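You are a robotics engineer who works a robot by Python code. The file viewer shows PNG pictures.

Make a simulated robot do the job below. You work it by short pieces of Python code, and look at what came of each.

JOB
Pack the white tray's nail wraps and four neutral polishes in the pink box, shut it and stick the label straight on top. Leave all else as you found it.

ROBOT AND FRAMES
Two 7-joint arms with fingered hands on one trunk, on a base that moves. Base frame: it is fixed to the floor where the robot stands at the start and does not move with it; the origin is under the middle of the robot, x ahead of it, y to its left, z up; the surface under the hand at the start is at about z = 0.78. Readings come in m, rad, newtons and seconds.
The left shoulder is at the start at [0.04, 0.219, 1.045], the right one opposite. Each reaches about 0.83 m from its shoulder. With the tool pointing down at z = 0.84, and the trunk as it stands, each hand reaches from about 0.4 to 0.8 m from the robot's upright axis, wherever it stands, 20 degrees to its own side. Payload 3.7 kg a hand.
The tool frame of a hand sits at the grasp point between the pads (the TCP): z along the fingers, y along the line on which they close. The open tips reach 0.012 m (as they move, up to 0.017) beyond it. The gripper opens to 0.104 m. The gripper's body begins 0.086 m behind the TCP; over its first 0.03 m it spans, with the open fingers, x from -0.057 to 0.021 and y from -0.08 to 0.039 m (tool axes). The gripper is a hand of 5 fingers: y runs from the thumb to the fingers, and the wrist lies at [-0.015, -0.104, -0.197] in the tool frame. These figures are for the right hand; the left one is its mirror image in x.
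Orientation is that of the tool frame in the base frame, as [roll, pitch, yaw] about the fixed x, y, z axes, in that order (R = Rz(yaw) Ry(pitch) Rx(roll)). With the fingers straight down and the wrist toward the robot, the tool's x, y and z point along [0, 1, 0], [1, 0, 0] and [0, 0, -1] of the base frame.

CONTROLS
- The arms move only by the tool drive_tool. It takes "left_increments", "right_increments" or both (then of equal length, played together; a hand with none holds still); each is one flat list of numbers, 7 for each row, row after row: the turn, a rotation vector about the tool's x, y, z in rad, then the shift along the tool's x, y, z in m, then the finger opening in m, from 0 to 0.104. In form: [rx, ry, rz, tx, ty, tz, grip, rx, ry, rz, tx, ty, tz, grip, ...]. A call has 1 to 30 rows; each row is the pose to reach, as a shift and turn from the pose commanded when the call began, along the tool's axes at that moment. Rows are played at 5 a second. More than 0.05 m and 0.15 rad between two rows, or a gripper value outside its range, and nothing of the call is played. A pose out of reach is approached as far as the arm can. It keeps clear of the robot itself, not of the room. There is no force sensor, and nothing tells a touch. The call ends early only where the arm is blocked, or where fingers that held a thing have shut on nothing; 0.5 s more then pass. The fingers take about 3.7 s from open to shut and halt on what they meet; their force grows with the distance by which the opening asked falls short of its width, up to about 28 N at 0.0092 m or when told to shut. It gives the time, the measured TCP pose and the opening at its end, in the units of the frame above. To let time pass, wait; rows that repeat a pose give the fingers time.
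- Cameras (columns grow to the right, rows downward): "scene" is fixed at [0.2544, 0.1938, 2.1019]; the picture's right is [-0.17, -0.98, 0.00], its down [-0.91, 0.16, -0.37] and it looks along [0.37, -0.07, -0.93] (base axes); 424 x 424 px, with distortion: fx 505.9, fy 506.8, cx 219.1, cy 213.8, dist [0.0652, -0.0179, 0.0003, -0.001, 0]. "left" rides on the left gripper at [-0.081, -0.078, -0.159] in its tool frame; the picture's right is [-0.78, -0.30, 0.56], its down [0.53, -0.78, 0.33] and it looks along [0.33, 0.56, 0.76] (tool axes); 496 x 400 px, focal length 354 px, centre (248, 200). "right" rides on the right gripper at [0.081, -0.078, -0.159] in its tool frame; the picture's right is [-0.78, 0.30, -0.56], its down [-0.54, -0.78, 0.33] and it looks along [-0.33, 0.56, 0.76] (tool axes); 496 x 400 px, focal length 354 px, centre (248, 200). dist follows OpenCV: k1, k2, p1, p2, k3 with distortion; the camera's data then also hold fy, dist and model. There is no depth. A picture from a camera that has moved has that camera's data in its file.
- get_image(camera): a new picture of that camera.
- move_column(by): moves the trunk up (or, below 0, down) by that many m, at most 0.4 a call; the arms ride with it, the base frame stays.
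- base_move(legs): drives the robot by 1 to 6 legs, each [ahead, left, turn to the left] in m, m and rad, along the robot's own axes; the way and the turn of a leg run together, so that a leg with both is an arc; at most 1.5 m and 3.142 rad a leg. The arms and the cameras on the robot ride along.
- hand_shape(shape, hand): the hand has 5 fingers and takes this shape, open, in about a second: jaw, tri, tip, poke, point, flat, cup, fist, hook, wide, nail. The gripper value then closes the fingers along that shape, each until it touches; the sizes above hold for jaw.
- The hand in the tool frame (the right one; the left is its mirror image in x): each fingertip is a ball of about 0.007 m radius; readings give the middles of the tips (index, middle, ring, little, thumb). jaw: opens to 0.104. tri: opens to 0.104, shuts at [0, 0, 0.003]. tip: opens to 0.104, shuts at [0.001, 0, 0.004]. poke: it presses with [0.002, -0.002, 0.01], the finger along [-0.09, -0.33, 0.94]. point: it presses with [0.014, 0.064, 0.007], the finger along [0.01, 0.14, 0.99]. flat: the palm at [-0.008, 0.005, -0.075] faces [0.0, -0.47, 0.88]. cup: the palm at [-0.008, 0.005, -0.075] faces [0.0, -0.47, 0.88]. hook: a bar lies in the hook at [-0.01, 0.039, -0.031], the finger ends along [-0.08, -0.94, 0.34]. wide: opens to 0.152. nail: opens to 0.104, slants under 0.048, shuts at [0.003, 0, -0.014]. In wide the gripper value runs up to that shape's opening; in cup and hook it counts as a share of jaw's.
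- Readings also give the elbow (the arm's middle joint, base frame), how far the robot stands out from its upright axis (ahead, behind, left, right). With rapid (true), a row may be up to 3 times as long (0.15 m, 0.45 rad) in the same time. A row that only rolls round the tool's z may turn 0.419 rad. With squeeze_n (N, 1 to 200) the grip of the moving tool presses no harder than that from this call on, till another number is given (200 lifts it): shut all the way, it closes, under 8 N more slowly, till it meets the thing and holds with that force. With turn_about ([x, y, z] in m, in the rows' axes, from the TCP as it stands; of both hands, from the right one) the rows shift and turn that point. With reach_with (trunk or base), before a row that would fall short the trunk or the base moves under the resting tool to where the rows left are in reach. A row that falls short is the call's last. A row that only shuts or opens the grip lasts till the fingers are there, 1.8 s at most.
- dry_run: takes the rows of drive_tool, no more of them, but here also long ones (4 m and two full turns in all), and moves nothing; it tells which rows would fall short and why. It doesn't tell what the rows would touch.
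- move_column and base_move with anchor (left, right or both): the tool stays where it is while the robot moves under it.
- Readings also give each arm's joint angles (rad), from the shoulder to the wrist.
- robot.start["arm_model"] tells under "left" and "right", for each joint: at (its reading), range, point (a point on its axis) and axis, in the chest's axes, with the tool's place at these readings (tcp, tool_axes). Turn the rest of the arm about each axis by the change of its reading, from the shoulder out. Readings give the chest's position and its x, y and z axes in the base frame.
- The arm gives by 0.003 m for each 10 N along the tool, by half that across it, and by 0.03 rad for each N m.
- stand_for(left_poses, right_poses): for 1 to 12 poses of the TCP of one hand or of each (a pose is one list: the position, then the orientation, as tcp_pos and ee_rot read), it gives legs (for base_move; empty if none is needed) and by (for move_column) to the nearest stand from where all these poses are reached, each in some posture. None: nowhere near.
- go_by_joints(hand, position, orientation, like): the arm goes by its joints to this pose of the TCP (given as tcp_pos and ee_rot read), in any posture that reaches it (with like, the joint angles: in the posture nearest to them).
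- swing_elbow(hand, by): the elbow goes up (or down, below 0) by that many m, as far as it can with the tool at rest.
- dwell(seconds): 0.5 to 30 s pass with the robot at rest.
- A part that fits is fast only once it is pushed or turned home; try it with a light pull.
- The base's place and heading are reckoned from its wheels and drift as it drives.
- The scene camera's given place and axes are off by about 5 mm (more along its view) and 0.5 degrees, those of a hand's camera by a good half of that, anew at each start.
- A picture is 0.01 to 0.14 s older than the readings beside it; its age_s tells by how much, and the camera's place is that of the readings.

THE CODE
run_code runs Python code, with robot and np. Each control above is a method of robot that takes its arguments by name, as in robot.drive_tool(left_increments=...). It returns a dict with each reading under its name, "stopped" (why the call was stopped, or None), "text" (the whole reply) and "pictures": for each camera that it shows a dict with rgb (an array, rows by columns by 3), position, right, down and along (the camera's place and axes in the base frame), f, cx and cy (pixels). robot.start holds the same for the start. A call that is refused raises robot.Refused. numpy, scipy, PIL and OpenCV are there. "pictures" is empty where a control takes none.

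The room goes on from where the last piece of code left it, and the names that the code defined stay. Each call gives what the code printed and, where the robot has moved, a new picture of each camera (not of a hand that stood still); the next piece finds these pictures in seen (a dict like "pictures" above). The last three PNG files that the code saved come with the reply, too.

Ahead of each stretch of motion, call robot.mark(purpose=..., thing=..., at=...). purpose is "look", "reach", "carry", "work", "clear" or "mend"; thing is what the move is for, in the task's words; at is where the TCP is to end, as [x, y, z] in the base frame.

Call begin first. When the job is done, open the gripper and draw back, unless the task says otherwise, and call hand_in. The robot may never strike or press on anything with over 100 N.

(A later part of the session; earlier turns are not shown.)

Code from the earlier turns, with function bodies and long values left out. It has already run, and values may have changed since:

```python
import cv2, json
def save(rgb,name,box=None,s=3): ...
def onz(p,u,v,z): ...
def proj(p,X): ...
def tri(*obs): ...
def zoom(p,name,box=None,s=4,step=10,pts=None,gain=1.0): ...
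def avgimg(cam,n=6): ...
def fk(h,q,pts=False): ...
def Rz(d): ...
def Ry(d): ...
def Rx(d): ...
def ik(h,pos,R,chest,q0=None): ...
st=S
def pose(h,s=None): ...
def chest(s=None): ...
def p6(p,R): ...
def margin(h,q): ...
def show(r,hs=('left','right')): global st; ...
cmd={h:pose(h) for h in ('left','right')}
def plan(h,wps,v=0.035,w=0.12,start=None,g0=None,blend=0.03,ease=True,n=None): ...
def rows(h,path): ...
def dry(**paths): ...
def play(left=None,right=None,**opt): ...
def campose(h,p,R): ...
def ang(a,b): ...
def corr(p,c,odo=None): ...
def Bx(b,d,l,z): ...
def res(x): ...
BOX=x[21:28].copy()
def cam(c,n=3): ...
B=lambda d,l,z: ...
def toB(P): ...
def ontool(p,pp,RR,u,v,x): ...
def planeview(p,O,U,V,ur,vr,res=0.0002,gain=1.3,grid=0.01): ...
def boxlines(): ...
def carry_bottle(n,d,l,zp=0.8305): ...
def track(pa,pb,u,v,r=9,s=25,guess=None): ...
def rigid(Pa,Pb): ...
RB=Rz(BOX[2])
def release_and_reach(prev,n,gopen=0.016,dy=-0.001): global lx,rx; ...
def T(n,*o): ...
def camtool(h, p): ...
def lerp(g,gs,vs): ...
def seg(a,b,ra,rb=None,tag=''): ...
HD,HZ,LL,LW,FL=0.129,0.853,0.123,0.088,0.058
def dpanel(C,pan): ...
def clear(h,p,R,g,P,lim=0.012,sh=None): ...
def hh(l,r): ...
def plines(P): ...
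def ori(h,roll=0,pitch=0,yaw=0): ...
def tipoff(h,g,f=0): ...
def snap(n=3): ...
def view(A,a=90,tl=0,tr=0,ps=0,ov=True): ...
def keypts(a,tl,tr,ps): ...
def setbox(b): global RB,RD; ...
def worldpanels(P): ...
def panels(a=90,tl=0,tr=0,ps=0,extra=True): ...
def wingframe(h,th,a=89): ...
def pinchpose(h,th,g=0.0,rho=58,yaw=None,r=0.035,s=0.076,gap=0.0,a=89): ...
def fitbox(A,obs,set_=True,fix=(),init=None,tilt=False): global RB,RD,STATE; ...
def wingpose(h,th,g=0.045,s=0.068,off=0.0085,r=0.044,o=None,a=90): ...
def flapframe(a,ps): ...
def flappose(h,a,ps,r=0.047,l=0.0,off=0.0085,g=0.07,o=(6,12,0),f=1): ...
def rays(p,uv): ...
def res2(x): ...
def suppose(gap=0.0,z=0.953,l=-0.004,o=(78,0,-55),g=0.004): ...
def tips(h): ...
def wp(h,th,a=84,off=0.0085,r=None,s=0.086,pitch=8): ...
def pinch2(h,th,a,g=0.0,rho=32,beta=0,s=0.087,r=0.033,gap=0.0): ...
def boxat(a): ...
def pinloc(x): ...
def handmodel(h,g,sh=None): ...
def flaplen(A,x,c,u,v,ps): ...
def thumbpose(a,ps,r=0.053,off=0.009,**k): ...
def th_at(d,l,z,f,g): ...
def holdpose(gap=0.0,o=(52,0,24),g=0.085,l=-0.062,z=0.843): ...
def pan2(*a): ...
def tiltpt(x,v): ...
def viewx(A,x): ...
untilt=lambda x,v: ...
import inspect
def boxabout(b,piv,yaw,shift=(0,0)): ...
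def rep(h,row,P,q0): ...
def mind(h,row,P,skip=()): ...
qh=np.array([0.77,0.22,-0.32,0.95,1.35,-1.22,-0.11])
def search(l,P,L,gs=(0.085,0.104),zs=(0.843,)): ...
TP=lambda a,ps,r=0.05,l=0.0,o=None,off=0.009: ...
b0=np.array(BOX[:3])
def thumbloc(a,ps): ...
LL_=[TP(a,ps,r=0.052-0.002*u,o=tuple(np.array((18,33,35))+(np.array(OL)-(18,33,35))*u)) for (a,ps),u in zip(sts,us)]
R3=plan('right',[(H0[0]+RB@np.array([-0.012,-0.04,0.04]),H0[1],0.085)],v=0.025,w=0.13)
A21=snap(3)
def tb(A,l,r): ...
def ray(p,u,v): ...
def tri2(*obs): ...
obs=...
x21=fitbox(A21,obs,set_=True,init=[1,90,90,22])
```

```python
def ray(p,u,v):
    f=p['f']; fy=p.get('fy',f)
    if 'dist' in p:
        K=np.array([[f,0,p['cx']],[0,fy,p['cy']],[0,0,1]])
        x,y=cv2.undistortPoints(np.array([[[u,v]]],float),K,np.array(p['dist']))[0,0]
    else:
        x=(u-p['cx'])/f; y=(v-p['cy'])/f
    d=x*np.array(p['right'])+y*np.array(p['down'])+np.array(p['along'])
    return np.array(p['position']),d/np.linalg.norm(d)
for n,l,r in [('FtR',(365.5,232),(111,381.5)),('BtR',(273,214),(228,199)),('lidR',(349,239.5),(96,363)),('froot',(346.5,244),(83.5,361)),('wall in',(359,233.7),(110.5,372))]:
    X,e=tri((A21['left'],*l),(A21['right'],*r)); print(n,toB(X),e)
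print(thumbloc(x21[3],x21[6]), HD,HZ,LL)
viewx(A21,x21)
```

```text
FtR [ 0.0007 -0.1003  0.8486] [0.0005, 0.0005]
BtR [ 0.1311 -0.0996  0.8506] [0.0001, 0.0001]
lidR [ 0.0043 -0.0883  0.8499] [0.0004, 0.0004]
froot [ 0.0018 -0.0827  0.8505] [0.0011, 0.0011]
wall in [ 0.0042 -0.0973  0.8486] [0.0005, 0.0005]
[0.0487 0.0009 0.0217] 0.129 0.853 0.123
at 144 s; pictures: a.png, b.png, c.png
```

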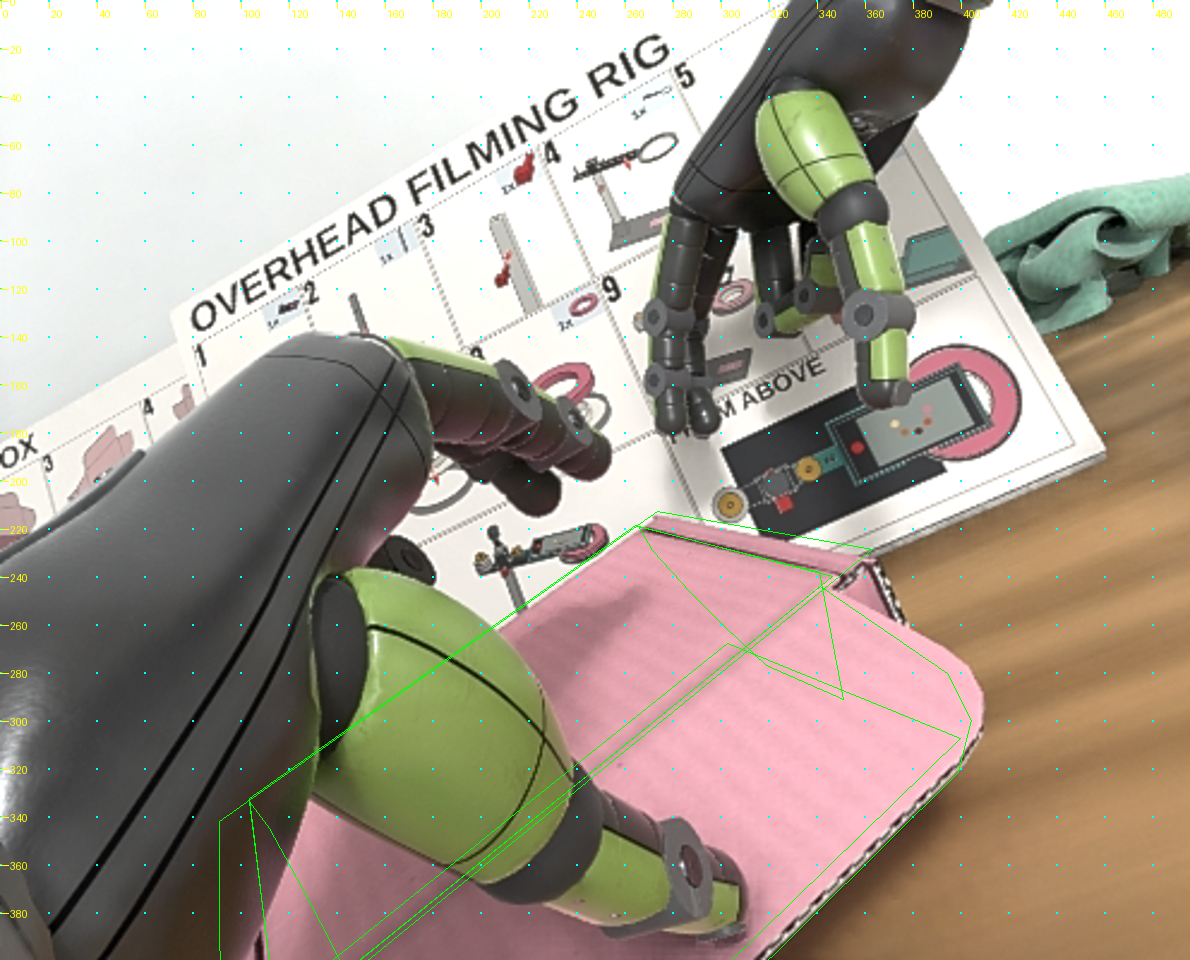

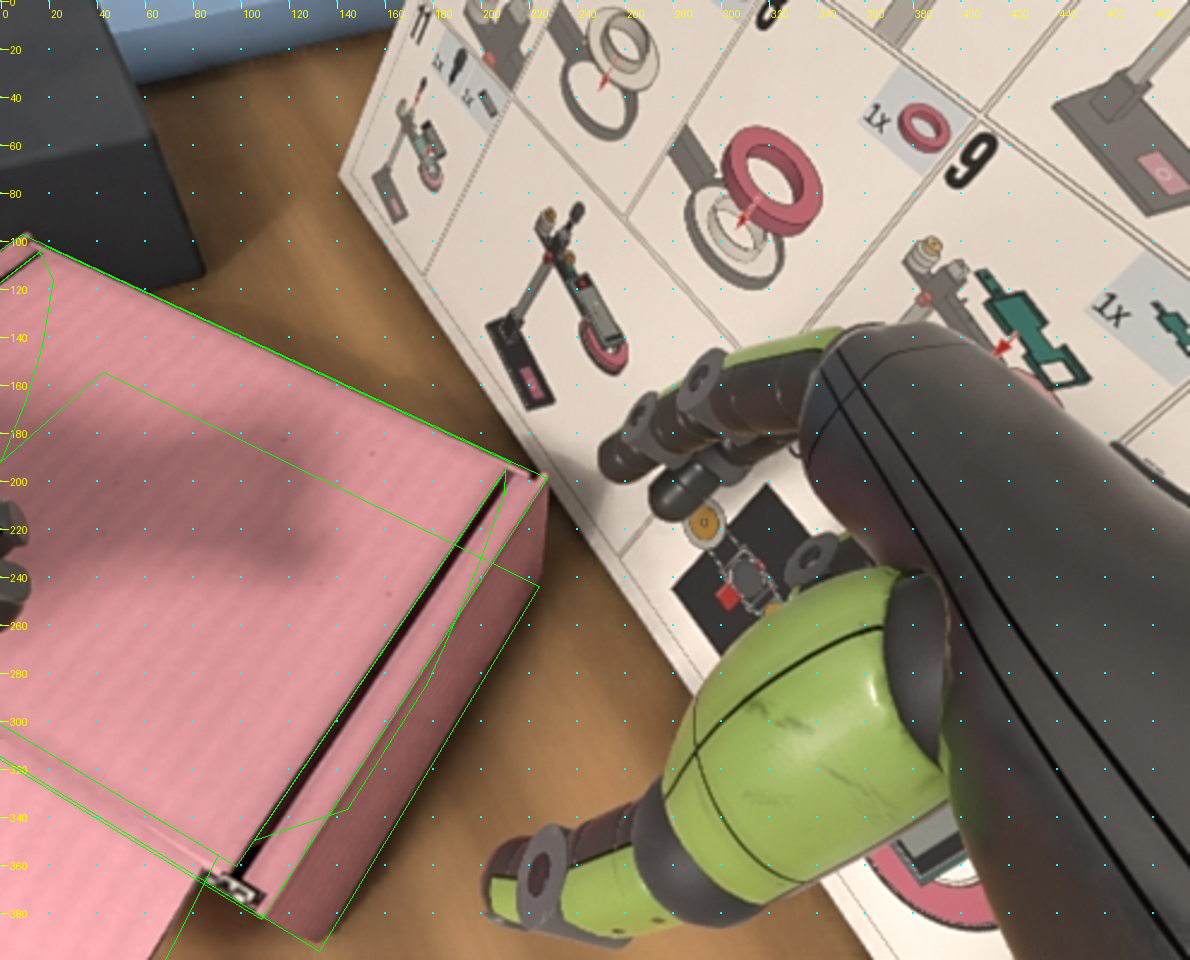

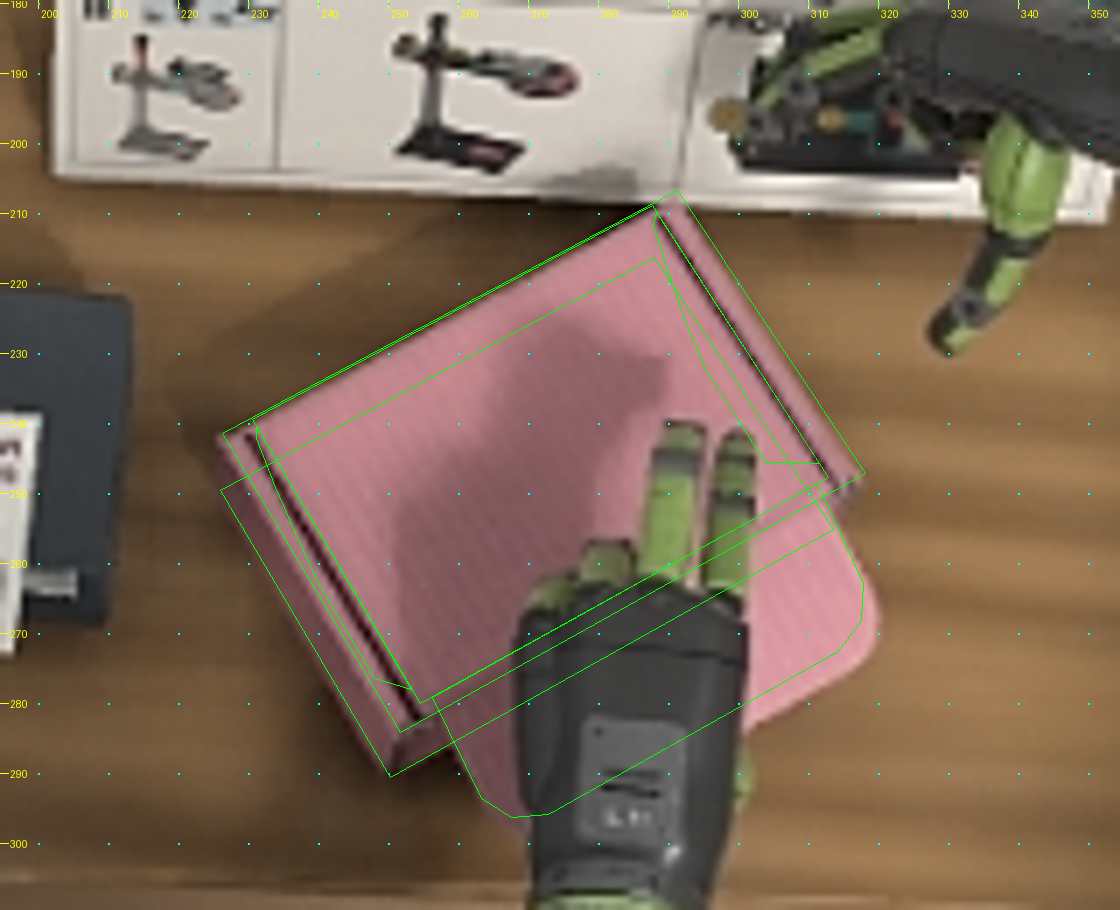

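```python
HZ=0.8495; LL=0.124
from scipy.optimize import brentq
def anvil(ps):
    def f(a):
        O,U,N=flapframe(a,ps); return (np.array([0.0012,0,0.8486])-O)@N+0.0015
    return brentq(f,-3,35)
print([(ps,round(anvil(ps),1)) for ps in (13,25,35,45,55,65,70,75,80,85,90,95,100)])
for ps in (10,13,16):
    O,U,N=flapframe(anvil(ps),ps); o,d=ray(A21['left'],360,353); ob=toB(o); db=RB.T@d; X=ob+db*((O+0.0015*N-ob)@N)/(db@N); print(ps,thumbloc(anvil(ps),ps),'edge r',(X-O)@U)
b0=np.array(BOX[:3]); b1=np.array([0.592,-0.008,-12.5])
H0=holdpose(0.002,o=(30,0,10),l=-0.084,z=0.840)
Hm=(H0[0]+RB@np.array([0.005,-0.014,0.02]),H0[1],0.085)
Ra=plan('right',[Hm,H0],v=0.014,w=0.1,blend=0.015)
La=[TP(anvil(ps),ps,r=0.0515-0.001*u,o=(10,42,37.3),off=0.0095) for u in np.linspace(0,1,len(Ra)+1)[1:] for ps in [13+21*u]]
for l_,r_ in zip(La,Ra): print(rep('right',r_,pan2(0,90,90,30),qh),hh(l_,r_))
print(La[0][0]-cmd['left'][0])
us=np.cumsum([.4,.8]+[1]*10+[.8,.4]); us/=us[-1]
piv=np.array([0.045,-0.04]); w0=b0[:2]+(Rz(b0[2])@np.r_[piv,0])[:2]; w1=b1[:2]+(Rz(b1[2])@np.r_[piv,0])[:2]
Lb=[];Rb=[]
for u in us:
    setbox(boxabout(b0,piv,b0[2]+(b1[2]-b0[2])*u,(w1-w0)*u)); ps=34+6*min(1,u*4)
    Lb.append(TP(anvil(ps),ps,r=0.0505,o=(10,42,37.3-27.3*u),off=0.0095)); Rb.append(holdpose(-0.0005,o=(30+5*u,0,10+25*u),l=-0.084+0.003*u,z=0.840))
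    print(rep('right',Rb[-1],pan2(0,90,90,ps),qh),hh(Lb[-1],Rb[-1]),clear('left',*Lb[-1],pan2(0,90,90,ps),0.01))
setbox(b0)
dry(left=La+Lb,right=Ra+Rb)
```

```text
[(13, 0.7), (25, 1.1), (35, 1.6), (45, 2.2), (55, 3.1), (65, 4.4), (70, 5.4), (75, 6.9), (80, 8.9), (85, 11.9), (90, 16.2), (95, 21.9), (100, 28.9)]
10 [0.0521 0.0009 0.0043] edge r 0.06861875394586413
13 [0.0519 0.0009 0.0068] edge r 0.06642879677298946
16 [0.0516 0.0009 0.0092] edge r 0.06454864399824602
r e0.0000 m(0.57, 1) q[ 1.09  0.17 -0.48  0.7   1.23 -1.36 -0.39] |  (93, 'f0t', 'tht')
r e0.0000 m(0.54, 1) q[ 1.1   0.14 -0.48  0.65  1.23 -1.33 -0.42] |  (88, 'f0t', 'tht')
r e0.0000 m(0.51, 1) q[ 1.11  0.11 -0.48  0.6   1.22 -1.31 -0.44] | back/f0t:6.8 sr/f0t:6.9 (85, 'f0t', 'tht')
r e0.0000 m(0.5, 1) q[ 1.09  0.1  -0.49  0.6   1.22 -1.29 -0.45] | sr/f0t:4.3 back/f0t:5 lid/f0t:6.5 wr/f0t:9.2 back/f1t:9.9 (81, 'f0t', 'tht')
r e0.0000 m(0.5, 1) q[ 1.06  0.1  -0.49  0.64  1.22 -1.28 -0.43] | back/f0t:3.1 lid/f0t:4 sr/f0t:4.8 sr/f0m:5.9 back/f1t:6 sr/f1t:6.2 wr/f0t:6.5 back/f0m:6.7 sr/tht:7.7 lid/f0m:9.3 (77, 'f0t', 'thenar')
r e0.0000 m(0.5, 1) q[ 1.05  0.1  -0.5   0.65  1.21 -1.28 -0.43] | back/f0t:2 lid/f0t:3.9 sr/f1t:4.2 back/f1t:4.7 sr/f0m:4.7 sr/tht:4.7 back/f0m:4.9 sr/f0t:5 lid/f0m:5.8 wr/f0t:6.3 wr/f0m:8.7 (73, 'f0t', 'thenar')
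[-0.0007 -0.0021 -0.0004]
r e0.0000 m(0.52, 1) q[ 1.03  0.12 -0.5   0.68  1.21 -1.28 -0.41] | back/f0t:-0.5 lid/f0t:1.5 sr/f1t:1.9 back/f1t:2.4 back/f0m:2.5 sr/f0m:2.5 sr/f0t:2.8 lid/f0m:3.6 wr/f0t:3.9 sr/tht:5.9 wr/f0m:6.4 back/f1m:9.8 (74, 'f0t', 'thenar') flap/tht:4.7
r e0.0000 m(0.53, 1) q[ 1.03  0.12 -0.49  0.7   1.22 -1.28 -0.4 ] | back/f0t:-0.5 lid/f0t:1.6 sr/f1t:2.2 back/f0m:2.7 back/f1t:2.8 sr/f0m:2.8 sr/f0t:3.1 lid/f0m:3.7 wr/f0t:4 wr/f0m:6.5 sr/tht:8.4 (78, 'f0t', 'thenar') flap/tht:4.8
r e0.0000 m(0.54, 1) q[ 1.02  0.14 -0.49  0.71  1.22 -1.29 -0.39] | back/f0t:-0.5 lid/f0t:1.8 sr/f1t:2.6 back/f0m:3 sr/f0m:3.2 back/f1t:3.4 sr/f0t:3.5 lid/f0m:3.9 wr/f0t:4.1 wr/f0m:6.7 (83, 'f0t', 'thenar') flap/tht:5
r e0.0000 m(0.55, 1) q[ 1.01  0.15 -0.48  0.73  1.22 -1.29 -0.38] | back/f0t:-0.5 lid/f0t:1.9 sr/f1t:3 back/f0m:3.3 sr/f0m:3.6 back/f1t:3.9 sr/f0t:3.9 lid/f0m:4.1 wr/f0t:4.2 wr/f0m:6.9 (88, 'f0t', 'thenar') flap/tht:5.2
r e0.0000 m(0.56, 1) q[ 1.    0.16 -0.48  0.75  1.23 -1.29 -0.37] | back/f0t:-0.5 lid/f0t:2.1 sr/f1t:3.4 back/f0m:3.5 sr/f0m:3.9 sr/f0t:4.2 lid/f0m:4.3 wr/f0t:4.3 back/f1t:4.4 wr/f0m:7.1 (93, 'f0t', 'thenar') flap/tht:5.2
r e0.0000 m(0.57, 1) q[ 0.98  0.17 -0.47  0.77  1.23 -1.3  -0.36] | back/f0t:-0.5 lid/f0t:2.2 back/f0m:3.8 sr/f1t:3.9 sr/f0m:4.3 wr/f0t:4.4 lid/f0m:4.5 sr/f0t:4.6 back/f1t:4.8 wr/f0m:7.3 (98, 'f0t', 'thenar') flap/tht:5.2
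r e0.0000 m(0.59, 1) q[ 0.97  0.19 -0.47  0.79  1.24 -1.3  -0.35] | back/f0t:-0.5 lid/f0t:2.3 back/f0m:4.1 sr/f1t:4.3 wr/f0t:4.5 lid/f0m:4.7 sr/f0m:4.7 sr/f0t:5 back/f1t:5.3 wr/f0m:7.6 (104, 'f0t', 'thenar') flap/tht:5.2
r e0.0000 m(0.6, 1) q[ 0.96  0.2  -0.46  0.81  1.24 -1.3  -0.34] | back/f0t:-0.5 lid/f0t:2.5 back/f0m:4.4 wr/f0t:4.6 sr/f1t:4.8 lid/f0m:4.9 sr/f0m:5.2 sr/f0t:5.3 back/f1t:5.8 wr/f0m:7.8 (109, 'f0t', 'thenar') flap/tht:5.2
r e0.0000 m(0.61, 1) q[ 0.95  0.21 -0.45  0.84  1.24 -1.3  -0.32] | back/f0t:-0.5 lid/f0t:2.6 back/f0m:4.7 wr/f0t:4.7 lid/f0m:5.1 sr/f1t:5.2 sr/f0m:5.6 sr/f0t:5.7 back/f1t:6.2 wr/f0m:8 (114, 'f0t', 'thenar') flap/tht:5.2
r e0.0000 m(0.62, 1) q[ 0.93  0.22 -0.45  0.86  1.25 -1.31 -0.31] | back/f0t:-0.5 lid/f0t:2.8 wr/f0t:4.8 back/f0m:4.9 lid/f0m:5.4 sr/f1t:5.7 sr/f0m:6 sr/f0t:6.1 back/f1t:6.7 wr/f0m:8.3 (119, 'f0t', 'f0t') flap/tht:5.2
r e0.0000 m(0.64, 1) q[ 0.92  0.24 -0.44  0.88  1.25 -1.31 -0.3 ] | back/f0t:-0.5 lid/f0t:2.9 wr/f0t:4.9 back/f0m:5.2 lid/f0m:5.6 sr/f1t:6.2 sr/f0m:6.4 sr/f0t:6.4 back/f1t:7.1 wr/f0m:8.6 (119, 'f0t', 'f0t') flap/tht:5.2
r e0.0000 m(0.65, 1) q[ 0.9   0.25 -0.44  0.91  1.25 -1.31 -0.28] | back/f0t:-0.5 lid/f0t:2.9 wr/f0t:5 back/f0m:5.5 lid/f0m:5.9 sr/f1t:6.6 sr/f0t:6.8 sr/f0m:6.9 back/f1t:7.5 wr/f0m:8.8 (120, 'f0t', 'f0t') flap/tht:5.2
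r e0.0000 m(0.66, 1) q[ 0.89  0.26 -0.43  0.93  1.26 -1.31 -0.27] | back/f0t:-0.5 lid/f0t:3 wr/f0t:5.1 back/f0m:5.7 lid/f0m:6.1 sr/f1t:7 sr/f0t:7.1 sr/f0m:7.2 back/f1t:7.8 wr/f0m:9 (121, 'f0t', 'f0t') flap/tht:5.2
r e0.0000 m(0.66, 1) q[ 0.88  0.26 -0.43  0.94  1.26 -1.31 -0.27] | back/f0t:-0.5 lid/f0t:3 wr/f0t:5.2 back/f0m:5.8 lid/f0m:6.2 sr/f0t:7.2 sr/f1t:7.2 sr/f0m:7.4 back/f1t:8 wr/f0m:9.1 (122, 'f0t', 'f0t') flap/tht:5.2
every row is in reach
left fingertips at the last pose, as now bent (base frame): [[0.626, -0.026, 0.899], [0.633, -0.01, 0.896], [0.562, 0.038, 0.898], [0.561, 0.052, 0.899], [0.552, 0.0, 0.829]]
right fingertips at the last pose, as now bent (base frame): [[0.708, -0.116, 0.841], [0.713, -0.129, 0.831], [0.679, -0.195, 0.87], [0.684, -0.207, 0.869], [0.619, -0.162, 0.836]]
at 144 s; pictures: scene
```

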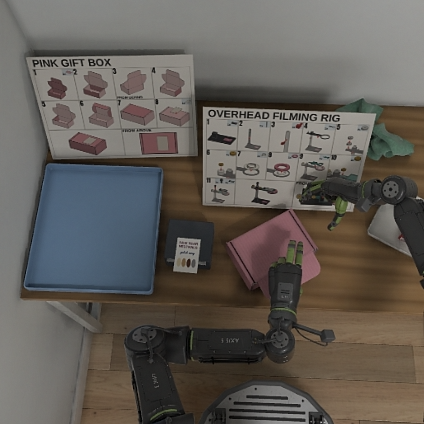

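```python
robot.mark(purpose='mend',thing='pink box (turn it back square)',at=Rb[-1][0].tolist())
play(left=La+Lb,right=Ra+Rb)
setbox(b1)
A22=snap(3); viewx(A22,np.r_[b1,2,90,90,40,0,0])
```

```text
t 148.2 stopped: None
  left [0.5878, -0.008, 0.867] [2.415, 0.179, 1.18] gap 0.0919 q [0.806, 0.602, -1.482, 2.077, -0.517, -1.237, 1.696]
  right [0.6667, -0.1443, 0.8391] [3.141, -0.607, 1.962] gap 0.0828 q [1.108, 0.478, -1.134, 0.956, 1.859, -0.99, -0.243]
   err left [-0.0023 -0.0002  0.0004] [-0.1  0.4  0. ]
   err right [0.001  0.0001 0.0015] [-0.2 -0.1 -0.1]
at 148 s; pictures: scene, right, left, a.png, b.png, c.png
```

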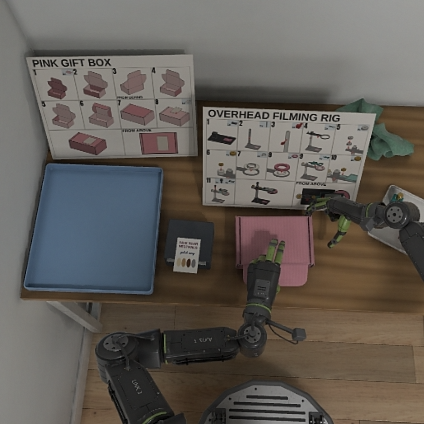

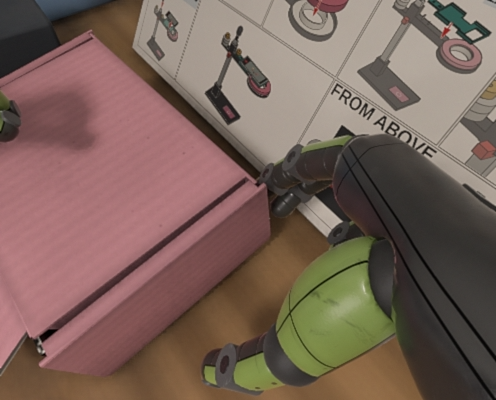

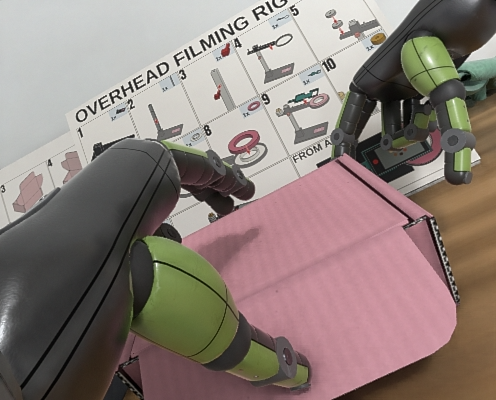

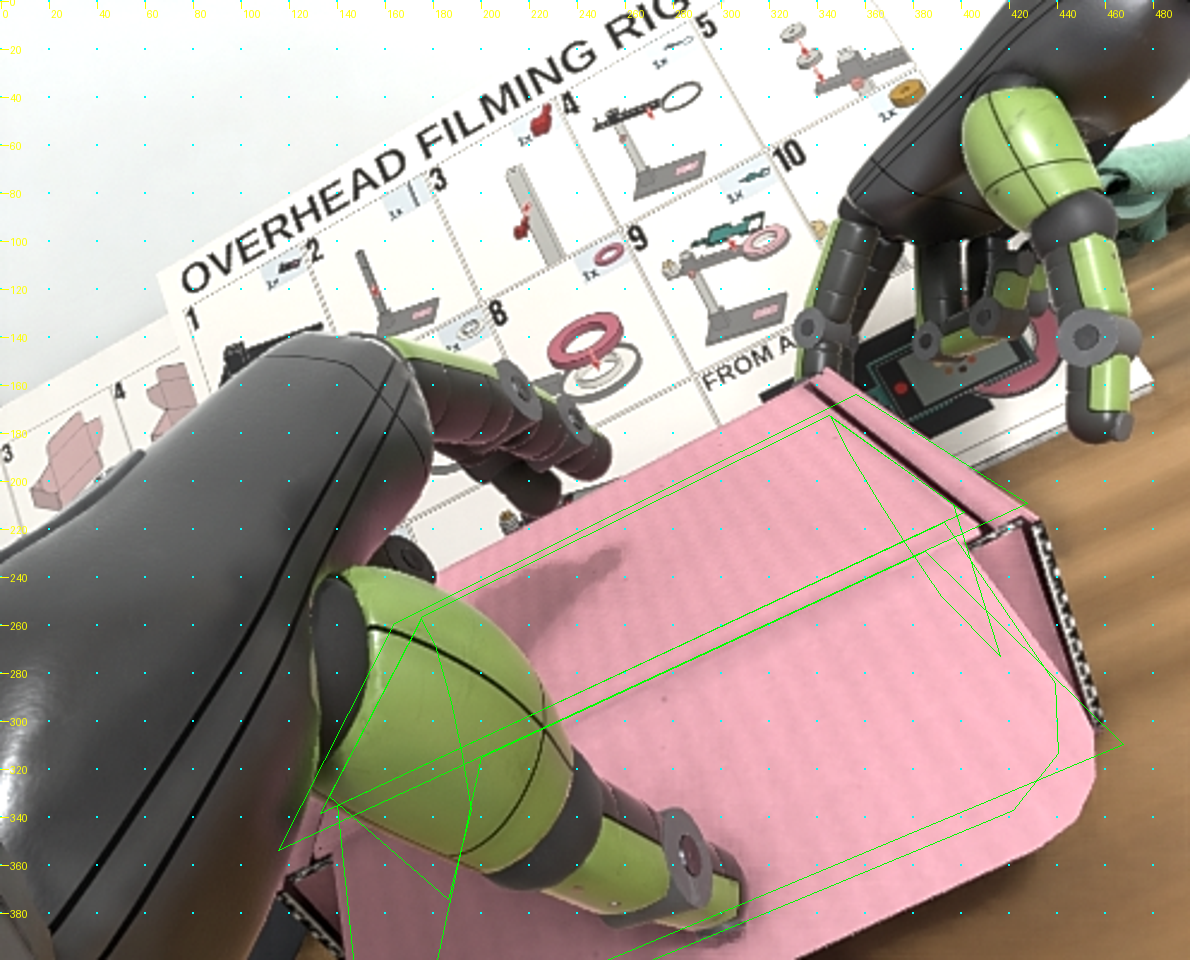

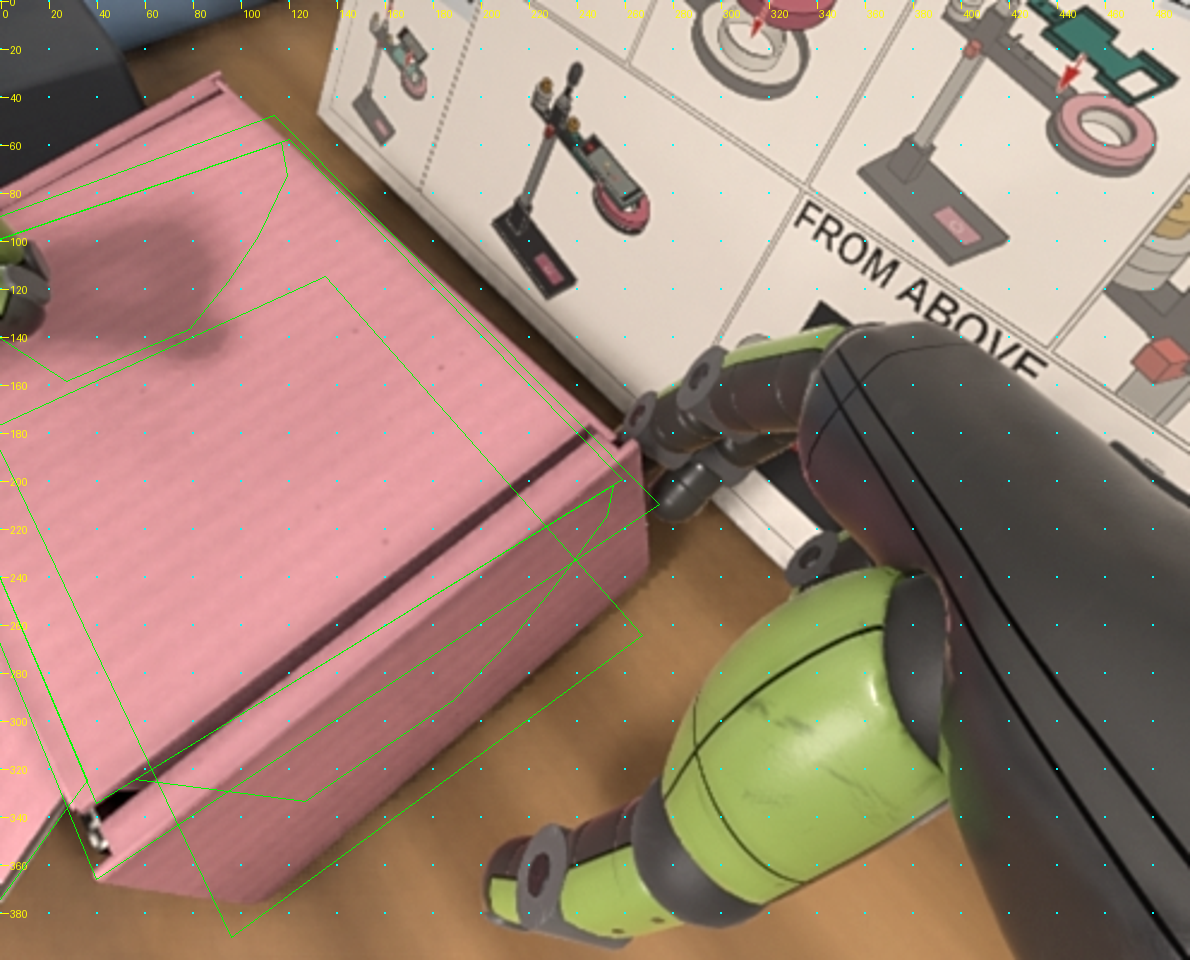

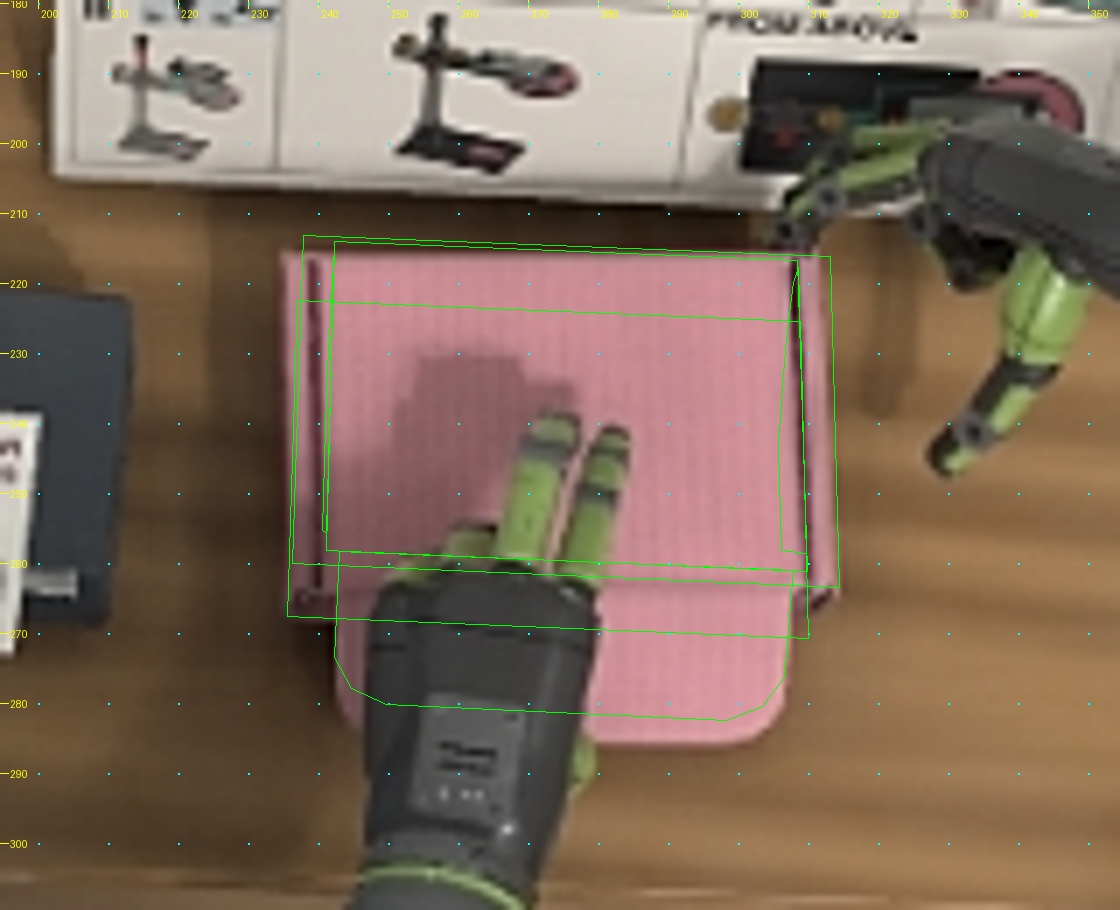

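```python
for n,l,r in [('FtR',(433,215.5),(39.5,366)),('BtR',(344.5,153),(265,183.5)),('FbR',(459,302),(106,376)),('froot',(402,226),(27,333))]:
    X,e=tri((A22['left'],*l),(A22['right'],*r)); print(n,toB(X),e)
print(tips('left'),tips('right'),st['left_fingertips'],st['right_fingertips'])
zoom(A22['right'],'a.png',(0,150,300,400),4,10,gain=1.3)
zoom(A22['left'],'b.png',(250,130,496,400),4,10,gain=1.0)
```

```text
FtR [-0.0015 -0.0995  0.8487] [0.0012, 0.0012]
BtR [ 0.1286 -0.0931  0.8672] [0.0015, 0.0015]
FbR [ 0.0075 -0.0982  0.7835] [0.0011, 0.0011]
froot [-0.0006 -0.0832  0.8503] [0.0011, 0.0011]
[[ 0.0355 -0.0109  0.8997]
 [ 0.0387  0.005   0.8971]
 [-0.0394  0.0374  0.8982]
 [-0.0438  0.0505  0.8999]
 [-0.0429 -0.0019  0.8305]] [[ 0.137  -0.0807  0.8411]
 [ 0.1456 -0.0935  0.8304]
 [ 0.1263 -0.1629  0.8699]
 [ 0.1333 -0.1753  0.8697]
 [ 0.061  -0.1451  0.8367]] [[-0.0088, 0.0515, 0.0034], [0.0076, 0.052, 0.0034], [0.0256, -0.0068, -0.0546], [0.0373, -0.0091, -0.0619], [-0.001, -0.0532, 0.0026]] [[0.0093, 0.0491, 0.004], [-0.0095, 0.0488, 0.004], [-0.0246, -0.0067, -0.0546], [-0.0364, -0.0081, -0.0625], [-0.0009, -0.0501, 0.0023]]
at 148 s; pictures: a.png, b.png
```

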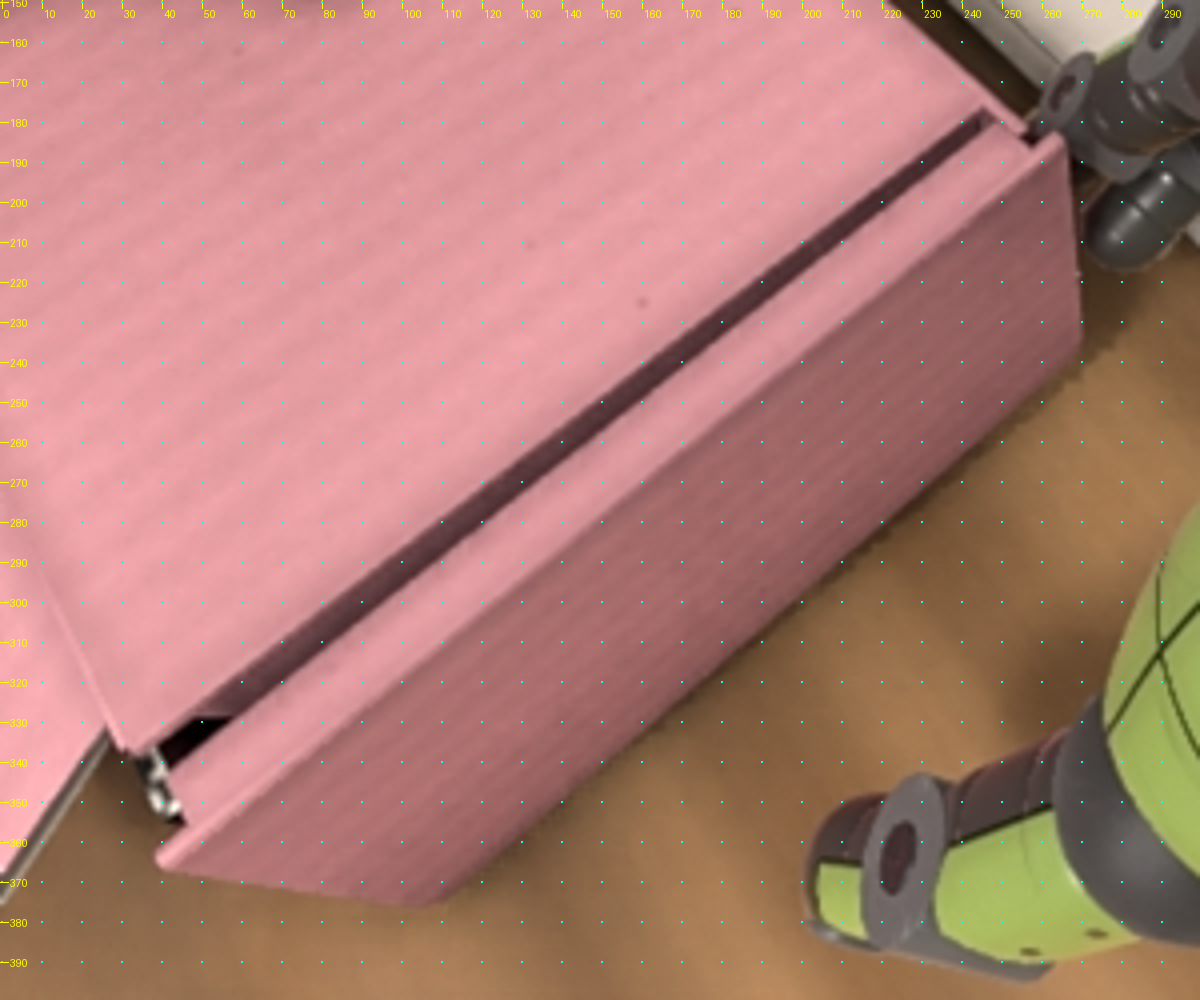

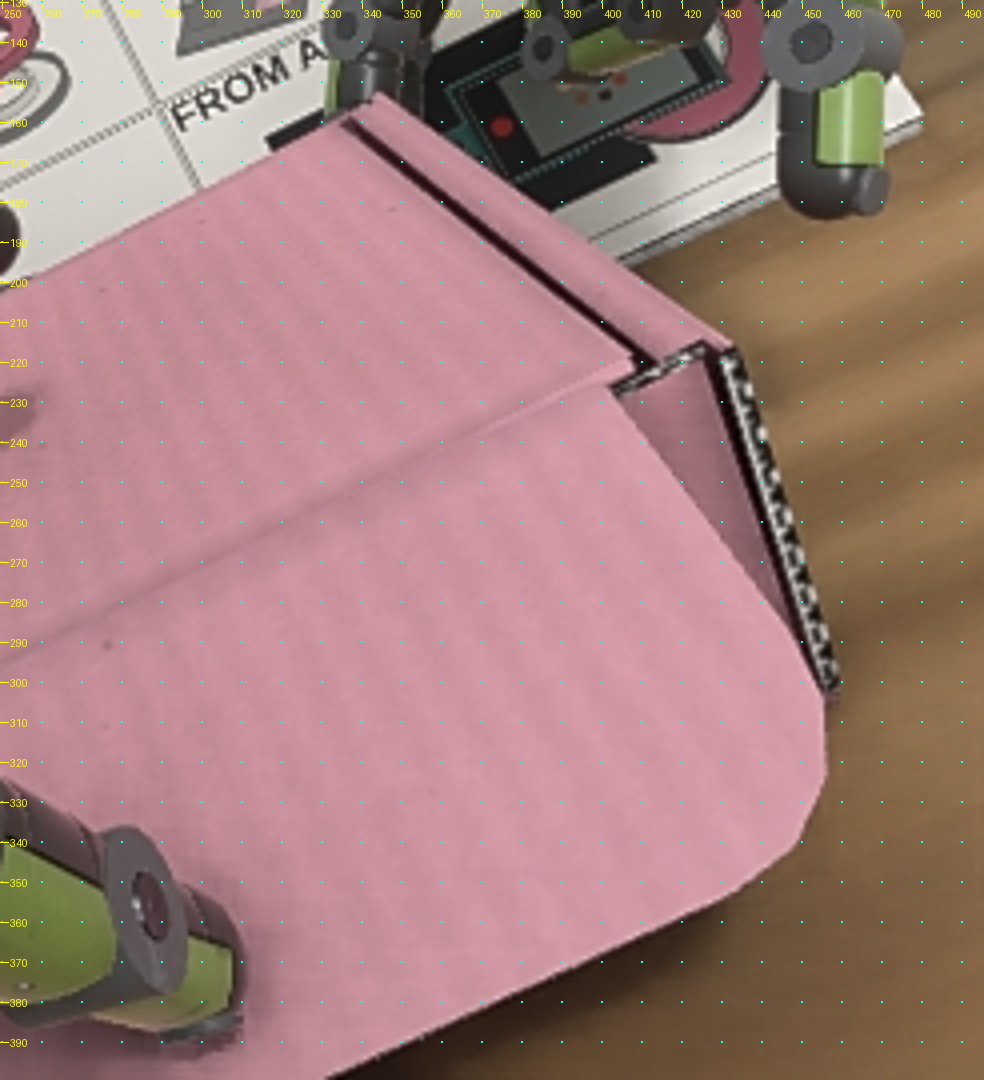

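```python
yaw=-12.5+np.degrees(np.arctan2(0.0064,0.13)); c=B(0.002,-0.099,0); b2=np.r_[c[:2]+(Rz(yaw)@[0,0.1,0])[:2],yaw]; print(b2)
setbox(b2)
print(tipoff('right',0.104,0),tipoff('right',0.104,1),tipoff('right',0.085,0),tipoff('right',0.085,1))
def vhold(d=0.1285,z=0.8555,l=-0.036,o=(38,0,38),g=0.1):
    R=ori('right',*o); return B(d,l,z)-R@tipoff('right',g,0),R,g
for o in [(38,0,38),(35,0,35),(35,5,38),(40,5,35),(40,8,40),(45,5,40)]:
    H=vhold(o=o); print(o,[toB(H[0]+H[1]@tipoff('right',H[2],f)).round(4).tolist() for f in (1,4)])
    print('  ',rep('right',H,pan2(35,90,90,110),qh),hh(TP(8,78,o=(10,42,10)),H),hh(TP(34,110,o=(10,42,10)),H))
```

```text
[ 0.5893 -0.0065 -9.6816]
[0.009 0.059 0.003] [-0.009  0.059  0.003] [0.009  0.0499 0.0034] [-0.009   0.0499  0.0034]
(38, 0, 38) [[0.1372, -0.0472, 0.8444], [0.0425, -0.113, 0.8507]]
   r e0.0000 m(0.58, 1) q[ 0.93  0.18 -0.45  0.88  1.29 -1.37 -0.28] | back/f0t:-6 sr/f2c:-5.1 back/f2c:-4.9 lid/f0t:-3.9 back/f1t:-0.3 lid/f2c:0.8 wr/f2c:0.8 lid/f1t:1.2 back/f3c:5.4 back/f0m:6.9 sr/tht:8 sr/f3c:8.1 back/f1m:8.2 lid/f0m:9.2 lid/f1m:9.3 (69, 'f0t', 'f0t') (75, 'f0t', 'f0p')
(35, 0, 35) [[0.137, -0.0481, 0.8452], [0.0387, -0.1086, 0.8512]]
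   r e0.0000 m(0.61, 1) q[ 0.89  0.21 -0.47  1.02  1.23 -1.32 -0.18] | back/f0t:-6 lid/f0t:-3.9 sr/f2c:-2.6 back/f2c:-2.4 back/f1t:-0.5 lid/f1t:0.6 lid/f2c:0.9 wr/f2c:0.9 sr/tht:3.6 back/f3c:4.1 back/f0m:7.2 sr/f3c:7.3 back/f1m:7.6 lid/f1m:9 lid/f0m:9.1 (69, 'f0t', 'f0t') (71, 'f0t', 'palm')
(35, 5, 38) [[0.1376, -0.0476, 0.8452], [0.0394, -0.1084, 0.8429]]
   r e0.0000 m(0.62, 1) q[ 0.84  0.22 -0.44  1.05  1.25 -1.28 -0.23] | back/f0t:-6 sr/f2c:-5.2 back/f2c:-4.9 lid/f0t:-3.9 lid/f2c:-0.5 wr/f2c:-0.5 back/f1t:0.1 lid/f1t:1.1 sr/tht:3.4 back/f3c:3.7 back/f0m:6.9 sr/f3c:7 back/f1m:7.5 lid/f0m:8.7 lid/f1m:9 (69, 'f0t', 'f0t') (72, 'f0t', 'f0p')
(40, 5, 35) [[0.1364, -0.0473, 0.8439], [0.0351, -0.1027, 0.8428]]
   r e0.0000 m(0.62, 1) q[ 0.81  0.22 -0.41  1.06  1.28 -1.26 -0.18] | sr/f2c:-9.2 back/f0t:-6 back/f2c:-5.6 lid/f0t:-3.9 lid/f2c:-2.7 wr/f2c:-2.7 sr/tht:-2.3 back/f1t:-1.1 lid/f1t:0.8 back/f3c:2.3 back/f0m:6.1 back/f1m:6.1 sr/f3c:6.1 wr/tht:6.1 lid/f1m:7.3 sr/thm:7.3 lid/f0m:8.1 (69, 'f0t', 'f0t') (75, 'f0t', 'f0p')
(40, 8, 40) [[0.1374, -0.0466, 0.8439], [0.0393, -0.1073, 0.8382]]
   r e0.0000 m(0.6, 1) q[ 0.83  0.2  -0.39  0.98  1.33 -1.28 -0.3 ] | sr/f2c:-10.3 back/f2c:-9 back/f0t:-6 lid/f0t:-3.9 lid/f2c:-2.5 wr/f2c:-2.5 back/f1t:-0.1 lid/f1t:1.5 sr/tht:2.3 back/f3c:3.2 back/f0m:6.1 sr/f3c:6.5 back/f1m:7.1 lid/f0m:8.1 lid/f1m:8.2 (69, 'f0t', 'f0t') (76, 'f0t', 'f0p')
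(45, 5, 40) [[0.1367, -0.0458, 0.8428], [0.0405, -0.1098, 0.8427]]
   r e0.0000 m(0.57, 1) q[ 0.9   0.17 -0.37  0.81  1.37 -1.35 -0.35] | back/f2c:-10.2 sr/f2c:-10.1 back/f0t:-6 lid/f0t:-3.9 lid/f2c:-2.8 wr/f2c:-2.3 back/f1t:-0.8 lid/f1t:1.7 back/f3c:3.5 sr/tht:4.8 back/f0m:5.7 sr/f3c:6.5 back/f1m:7.4 lid/f1m:8 lid/f0m:8.2 (69, 'f0t', 'f0t') (80, 'f0t', 'f0p')
at 148 s; pictures: none, as the robot has not moved
```

```python
for o in [(27,0,36),(25,0,38),(25,-3,36),(22,0,38)]:
    H=vhold(o=o,g=0.104,l=-0.04); print(o,[toB(H[0]+H[1]@tipoff('right',H[2],f)).round(4).tolist() for f in (1,4)])
    print('  ',rep('right',H,pan2(35,90,90,110),qh),hh(TP(8,78,o=(10,42,10)),H),hh(TP(34,110,o=(10,42,10)),H))
print(tips('right'))
OV=(25,0,38)
p,R=cmd['right']
Hh=vhold(d=0.134,z=0.887,l=-0.042,o=OV,g=0.104)
Rc=plan('right',[(p+RB@np.array([0.004,0,0.002]),R,0.088),vhold(d=0.146,z=0.877,l=-0.072,o=(29,0,38),g=0.1),Hh],v=0.016,w=0.1,blend=0.012)
def tiltP(P,ang,piv=np.array([0.005,0,0.782])):
    Q=Ry(-ang); return {k:((Q@(O-piv)+piv,Q@U,Q@V,poly) if k not in('sheet','table','block') else (O,U,V,poly)) for k,(O,U,V,poly) in P.items()}
PT=tiltP(pan2(1,90,90,25),8); print(PT['lid'][0])
for r_ in Rc: print(toB(r_[0]+r_[1]@tipoff('right',r_[2],0)),clear('right',*r_,PT,0.012))
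```

```text
(27, 0, 36) [[0.1379, -0.053, 0.8473], [0.0372, -0.1168, 0.8523]]
   r e0.0000 m(0.64, 1) q[ 0.88  0.24 -0.52  1.13  1.14 -1.32 -0.15] | back/f0t:-6 lid/f0t:-3.9 back/f1t:0.4 lid/f1t:0.7 back/f2c:4.3 sr/f2c:4.5 lid/f2c:7.1 wr/f2c:7.1 back/f0m:8 back/f1m:8.5 lid/f0m:9.3 (70, 'f0t', 'f0m') (65, 'f0t', 'palm')
(25, 0, 38) [[0.1385, -0.0529, 0.8479], [0.04, -0.12, 0.8526]]
   r e0.0000 m(0.64, 1) q[ 0.9   0.23 -0.53  1.11  1.14 -1.33 -0.19] | back/f0t:-6 lid/f0t:-3.9 back/f1t:1 lid/f1t:1.2 back/f2c:5.7 sr/f2c:6 back/f0m:8.2 lid/f2c:8.7 wr/f2c:8.7 back/f1m:9.3 lid/f0m:9.4 (69, 'f0t', 'f0m') (64, 'f0t', 'palm')
(25, -3, 36) [[0.1381, -0.0532, 0.8479], [0.039, -0.1189, 0.8582]]
   r e0.0000 m(0.63, 1) q[ 0.92  0.23 -0.55  1.09  1.12 -1.36 -0.14] | back/f0t:-6 lid/f0t:-3.9 back/f1t:0.6 lid/f1t:0.7 back/f2c:7.4 sr/f2c:7.6 back/f0m:8.4 back/f1m:9.2 lid/f2c:9.6 wr/f2c:9.6 lid/f0m:9.7 (70, 'f0t', 'f0m') (62, 'f0t', 'palm')
(22, 0, 38) [[0.1388, -0.0532, 0.8488], [0.0401, -0.1201, 0.8531]]
   r e0.0000 m(0.64, 1) q[ 0.89  0.24 -0.55  1.16  1.1  -1.32 -0.16] | back/f0t:-6 lid/f0t:-3.9 back/f1t:1.3 lid/f1t:1.3 back/f2c:8.1 sr/f2c:8.2 back/f0m:8.5 lid/f0m:9.4 back/f1m:9.7 lid/f2c:9.8 wr/f2c:9.8 (68, 'f0t', 'f0m') (60, 'f0t', 'palm')
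[[ 0.1358 -0.0883  0.8411]
 [ 0.1437 -0.1016  0.8304]
 [ 0.121  -0.1699  0.8699]
 [ 0.1274 -0.1827  0.8697]
 [ 0.0567 -0.1489  0.8367]]
[0.1184 0.     0.8661]
[ 0.1408 -0.0866  0.844 ] back/f0t:10.6 sr/f0t:11.9
[ 0.1438 -0.0795  0.8608] 
[ 0.1446 -0.0713  0.874 ] 
[ 0.141  -0.0595  0.8812] 
[ 0.1362 -0.0476  0.8851] 
[ 0.134 -0.042  0.887]
at 148 s; pictures: none, as the robot has not moved
```

```python
robot.mark(purpose='reach',thing='hinge edge of the pink box',at=Hh[0].tolist())
play(right=Rc)
A23=snap(3)
zoom(A23['right'],'a.png',(0,100,330,400),3.6,10,gain=1.3)
zoom(A23['left'],'b.png',(230,70,496,400),3.6,10,gain=1.0)
print(pose('left')[0]-cmd['left'][0])
```

```text
t 149.9 stopped: None
  right [0.6665, -0.1066, 0.8868] [3.141, -0.43, 2.067] gap 0.1027 q [1.248, 0.469, -1.244, 1.136, 1.717, -0.993, -0.086]
   err right [-0.0004  0.0001  0.0009] [-0.3 -0.2  0.1]
[-0.0017 -0.0004  0.0012]
at 150 s; pictures: scene, right, a.png, b.png
```

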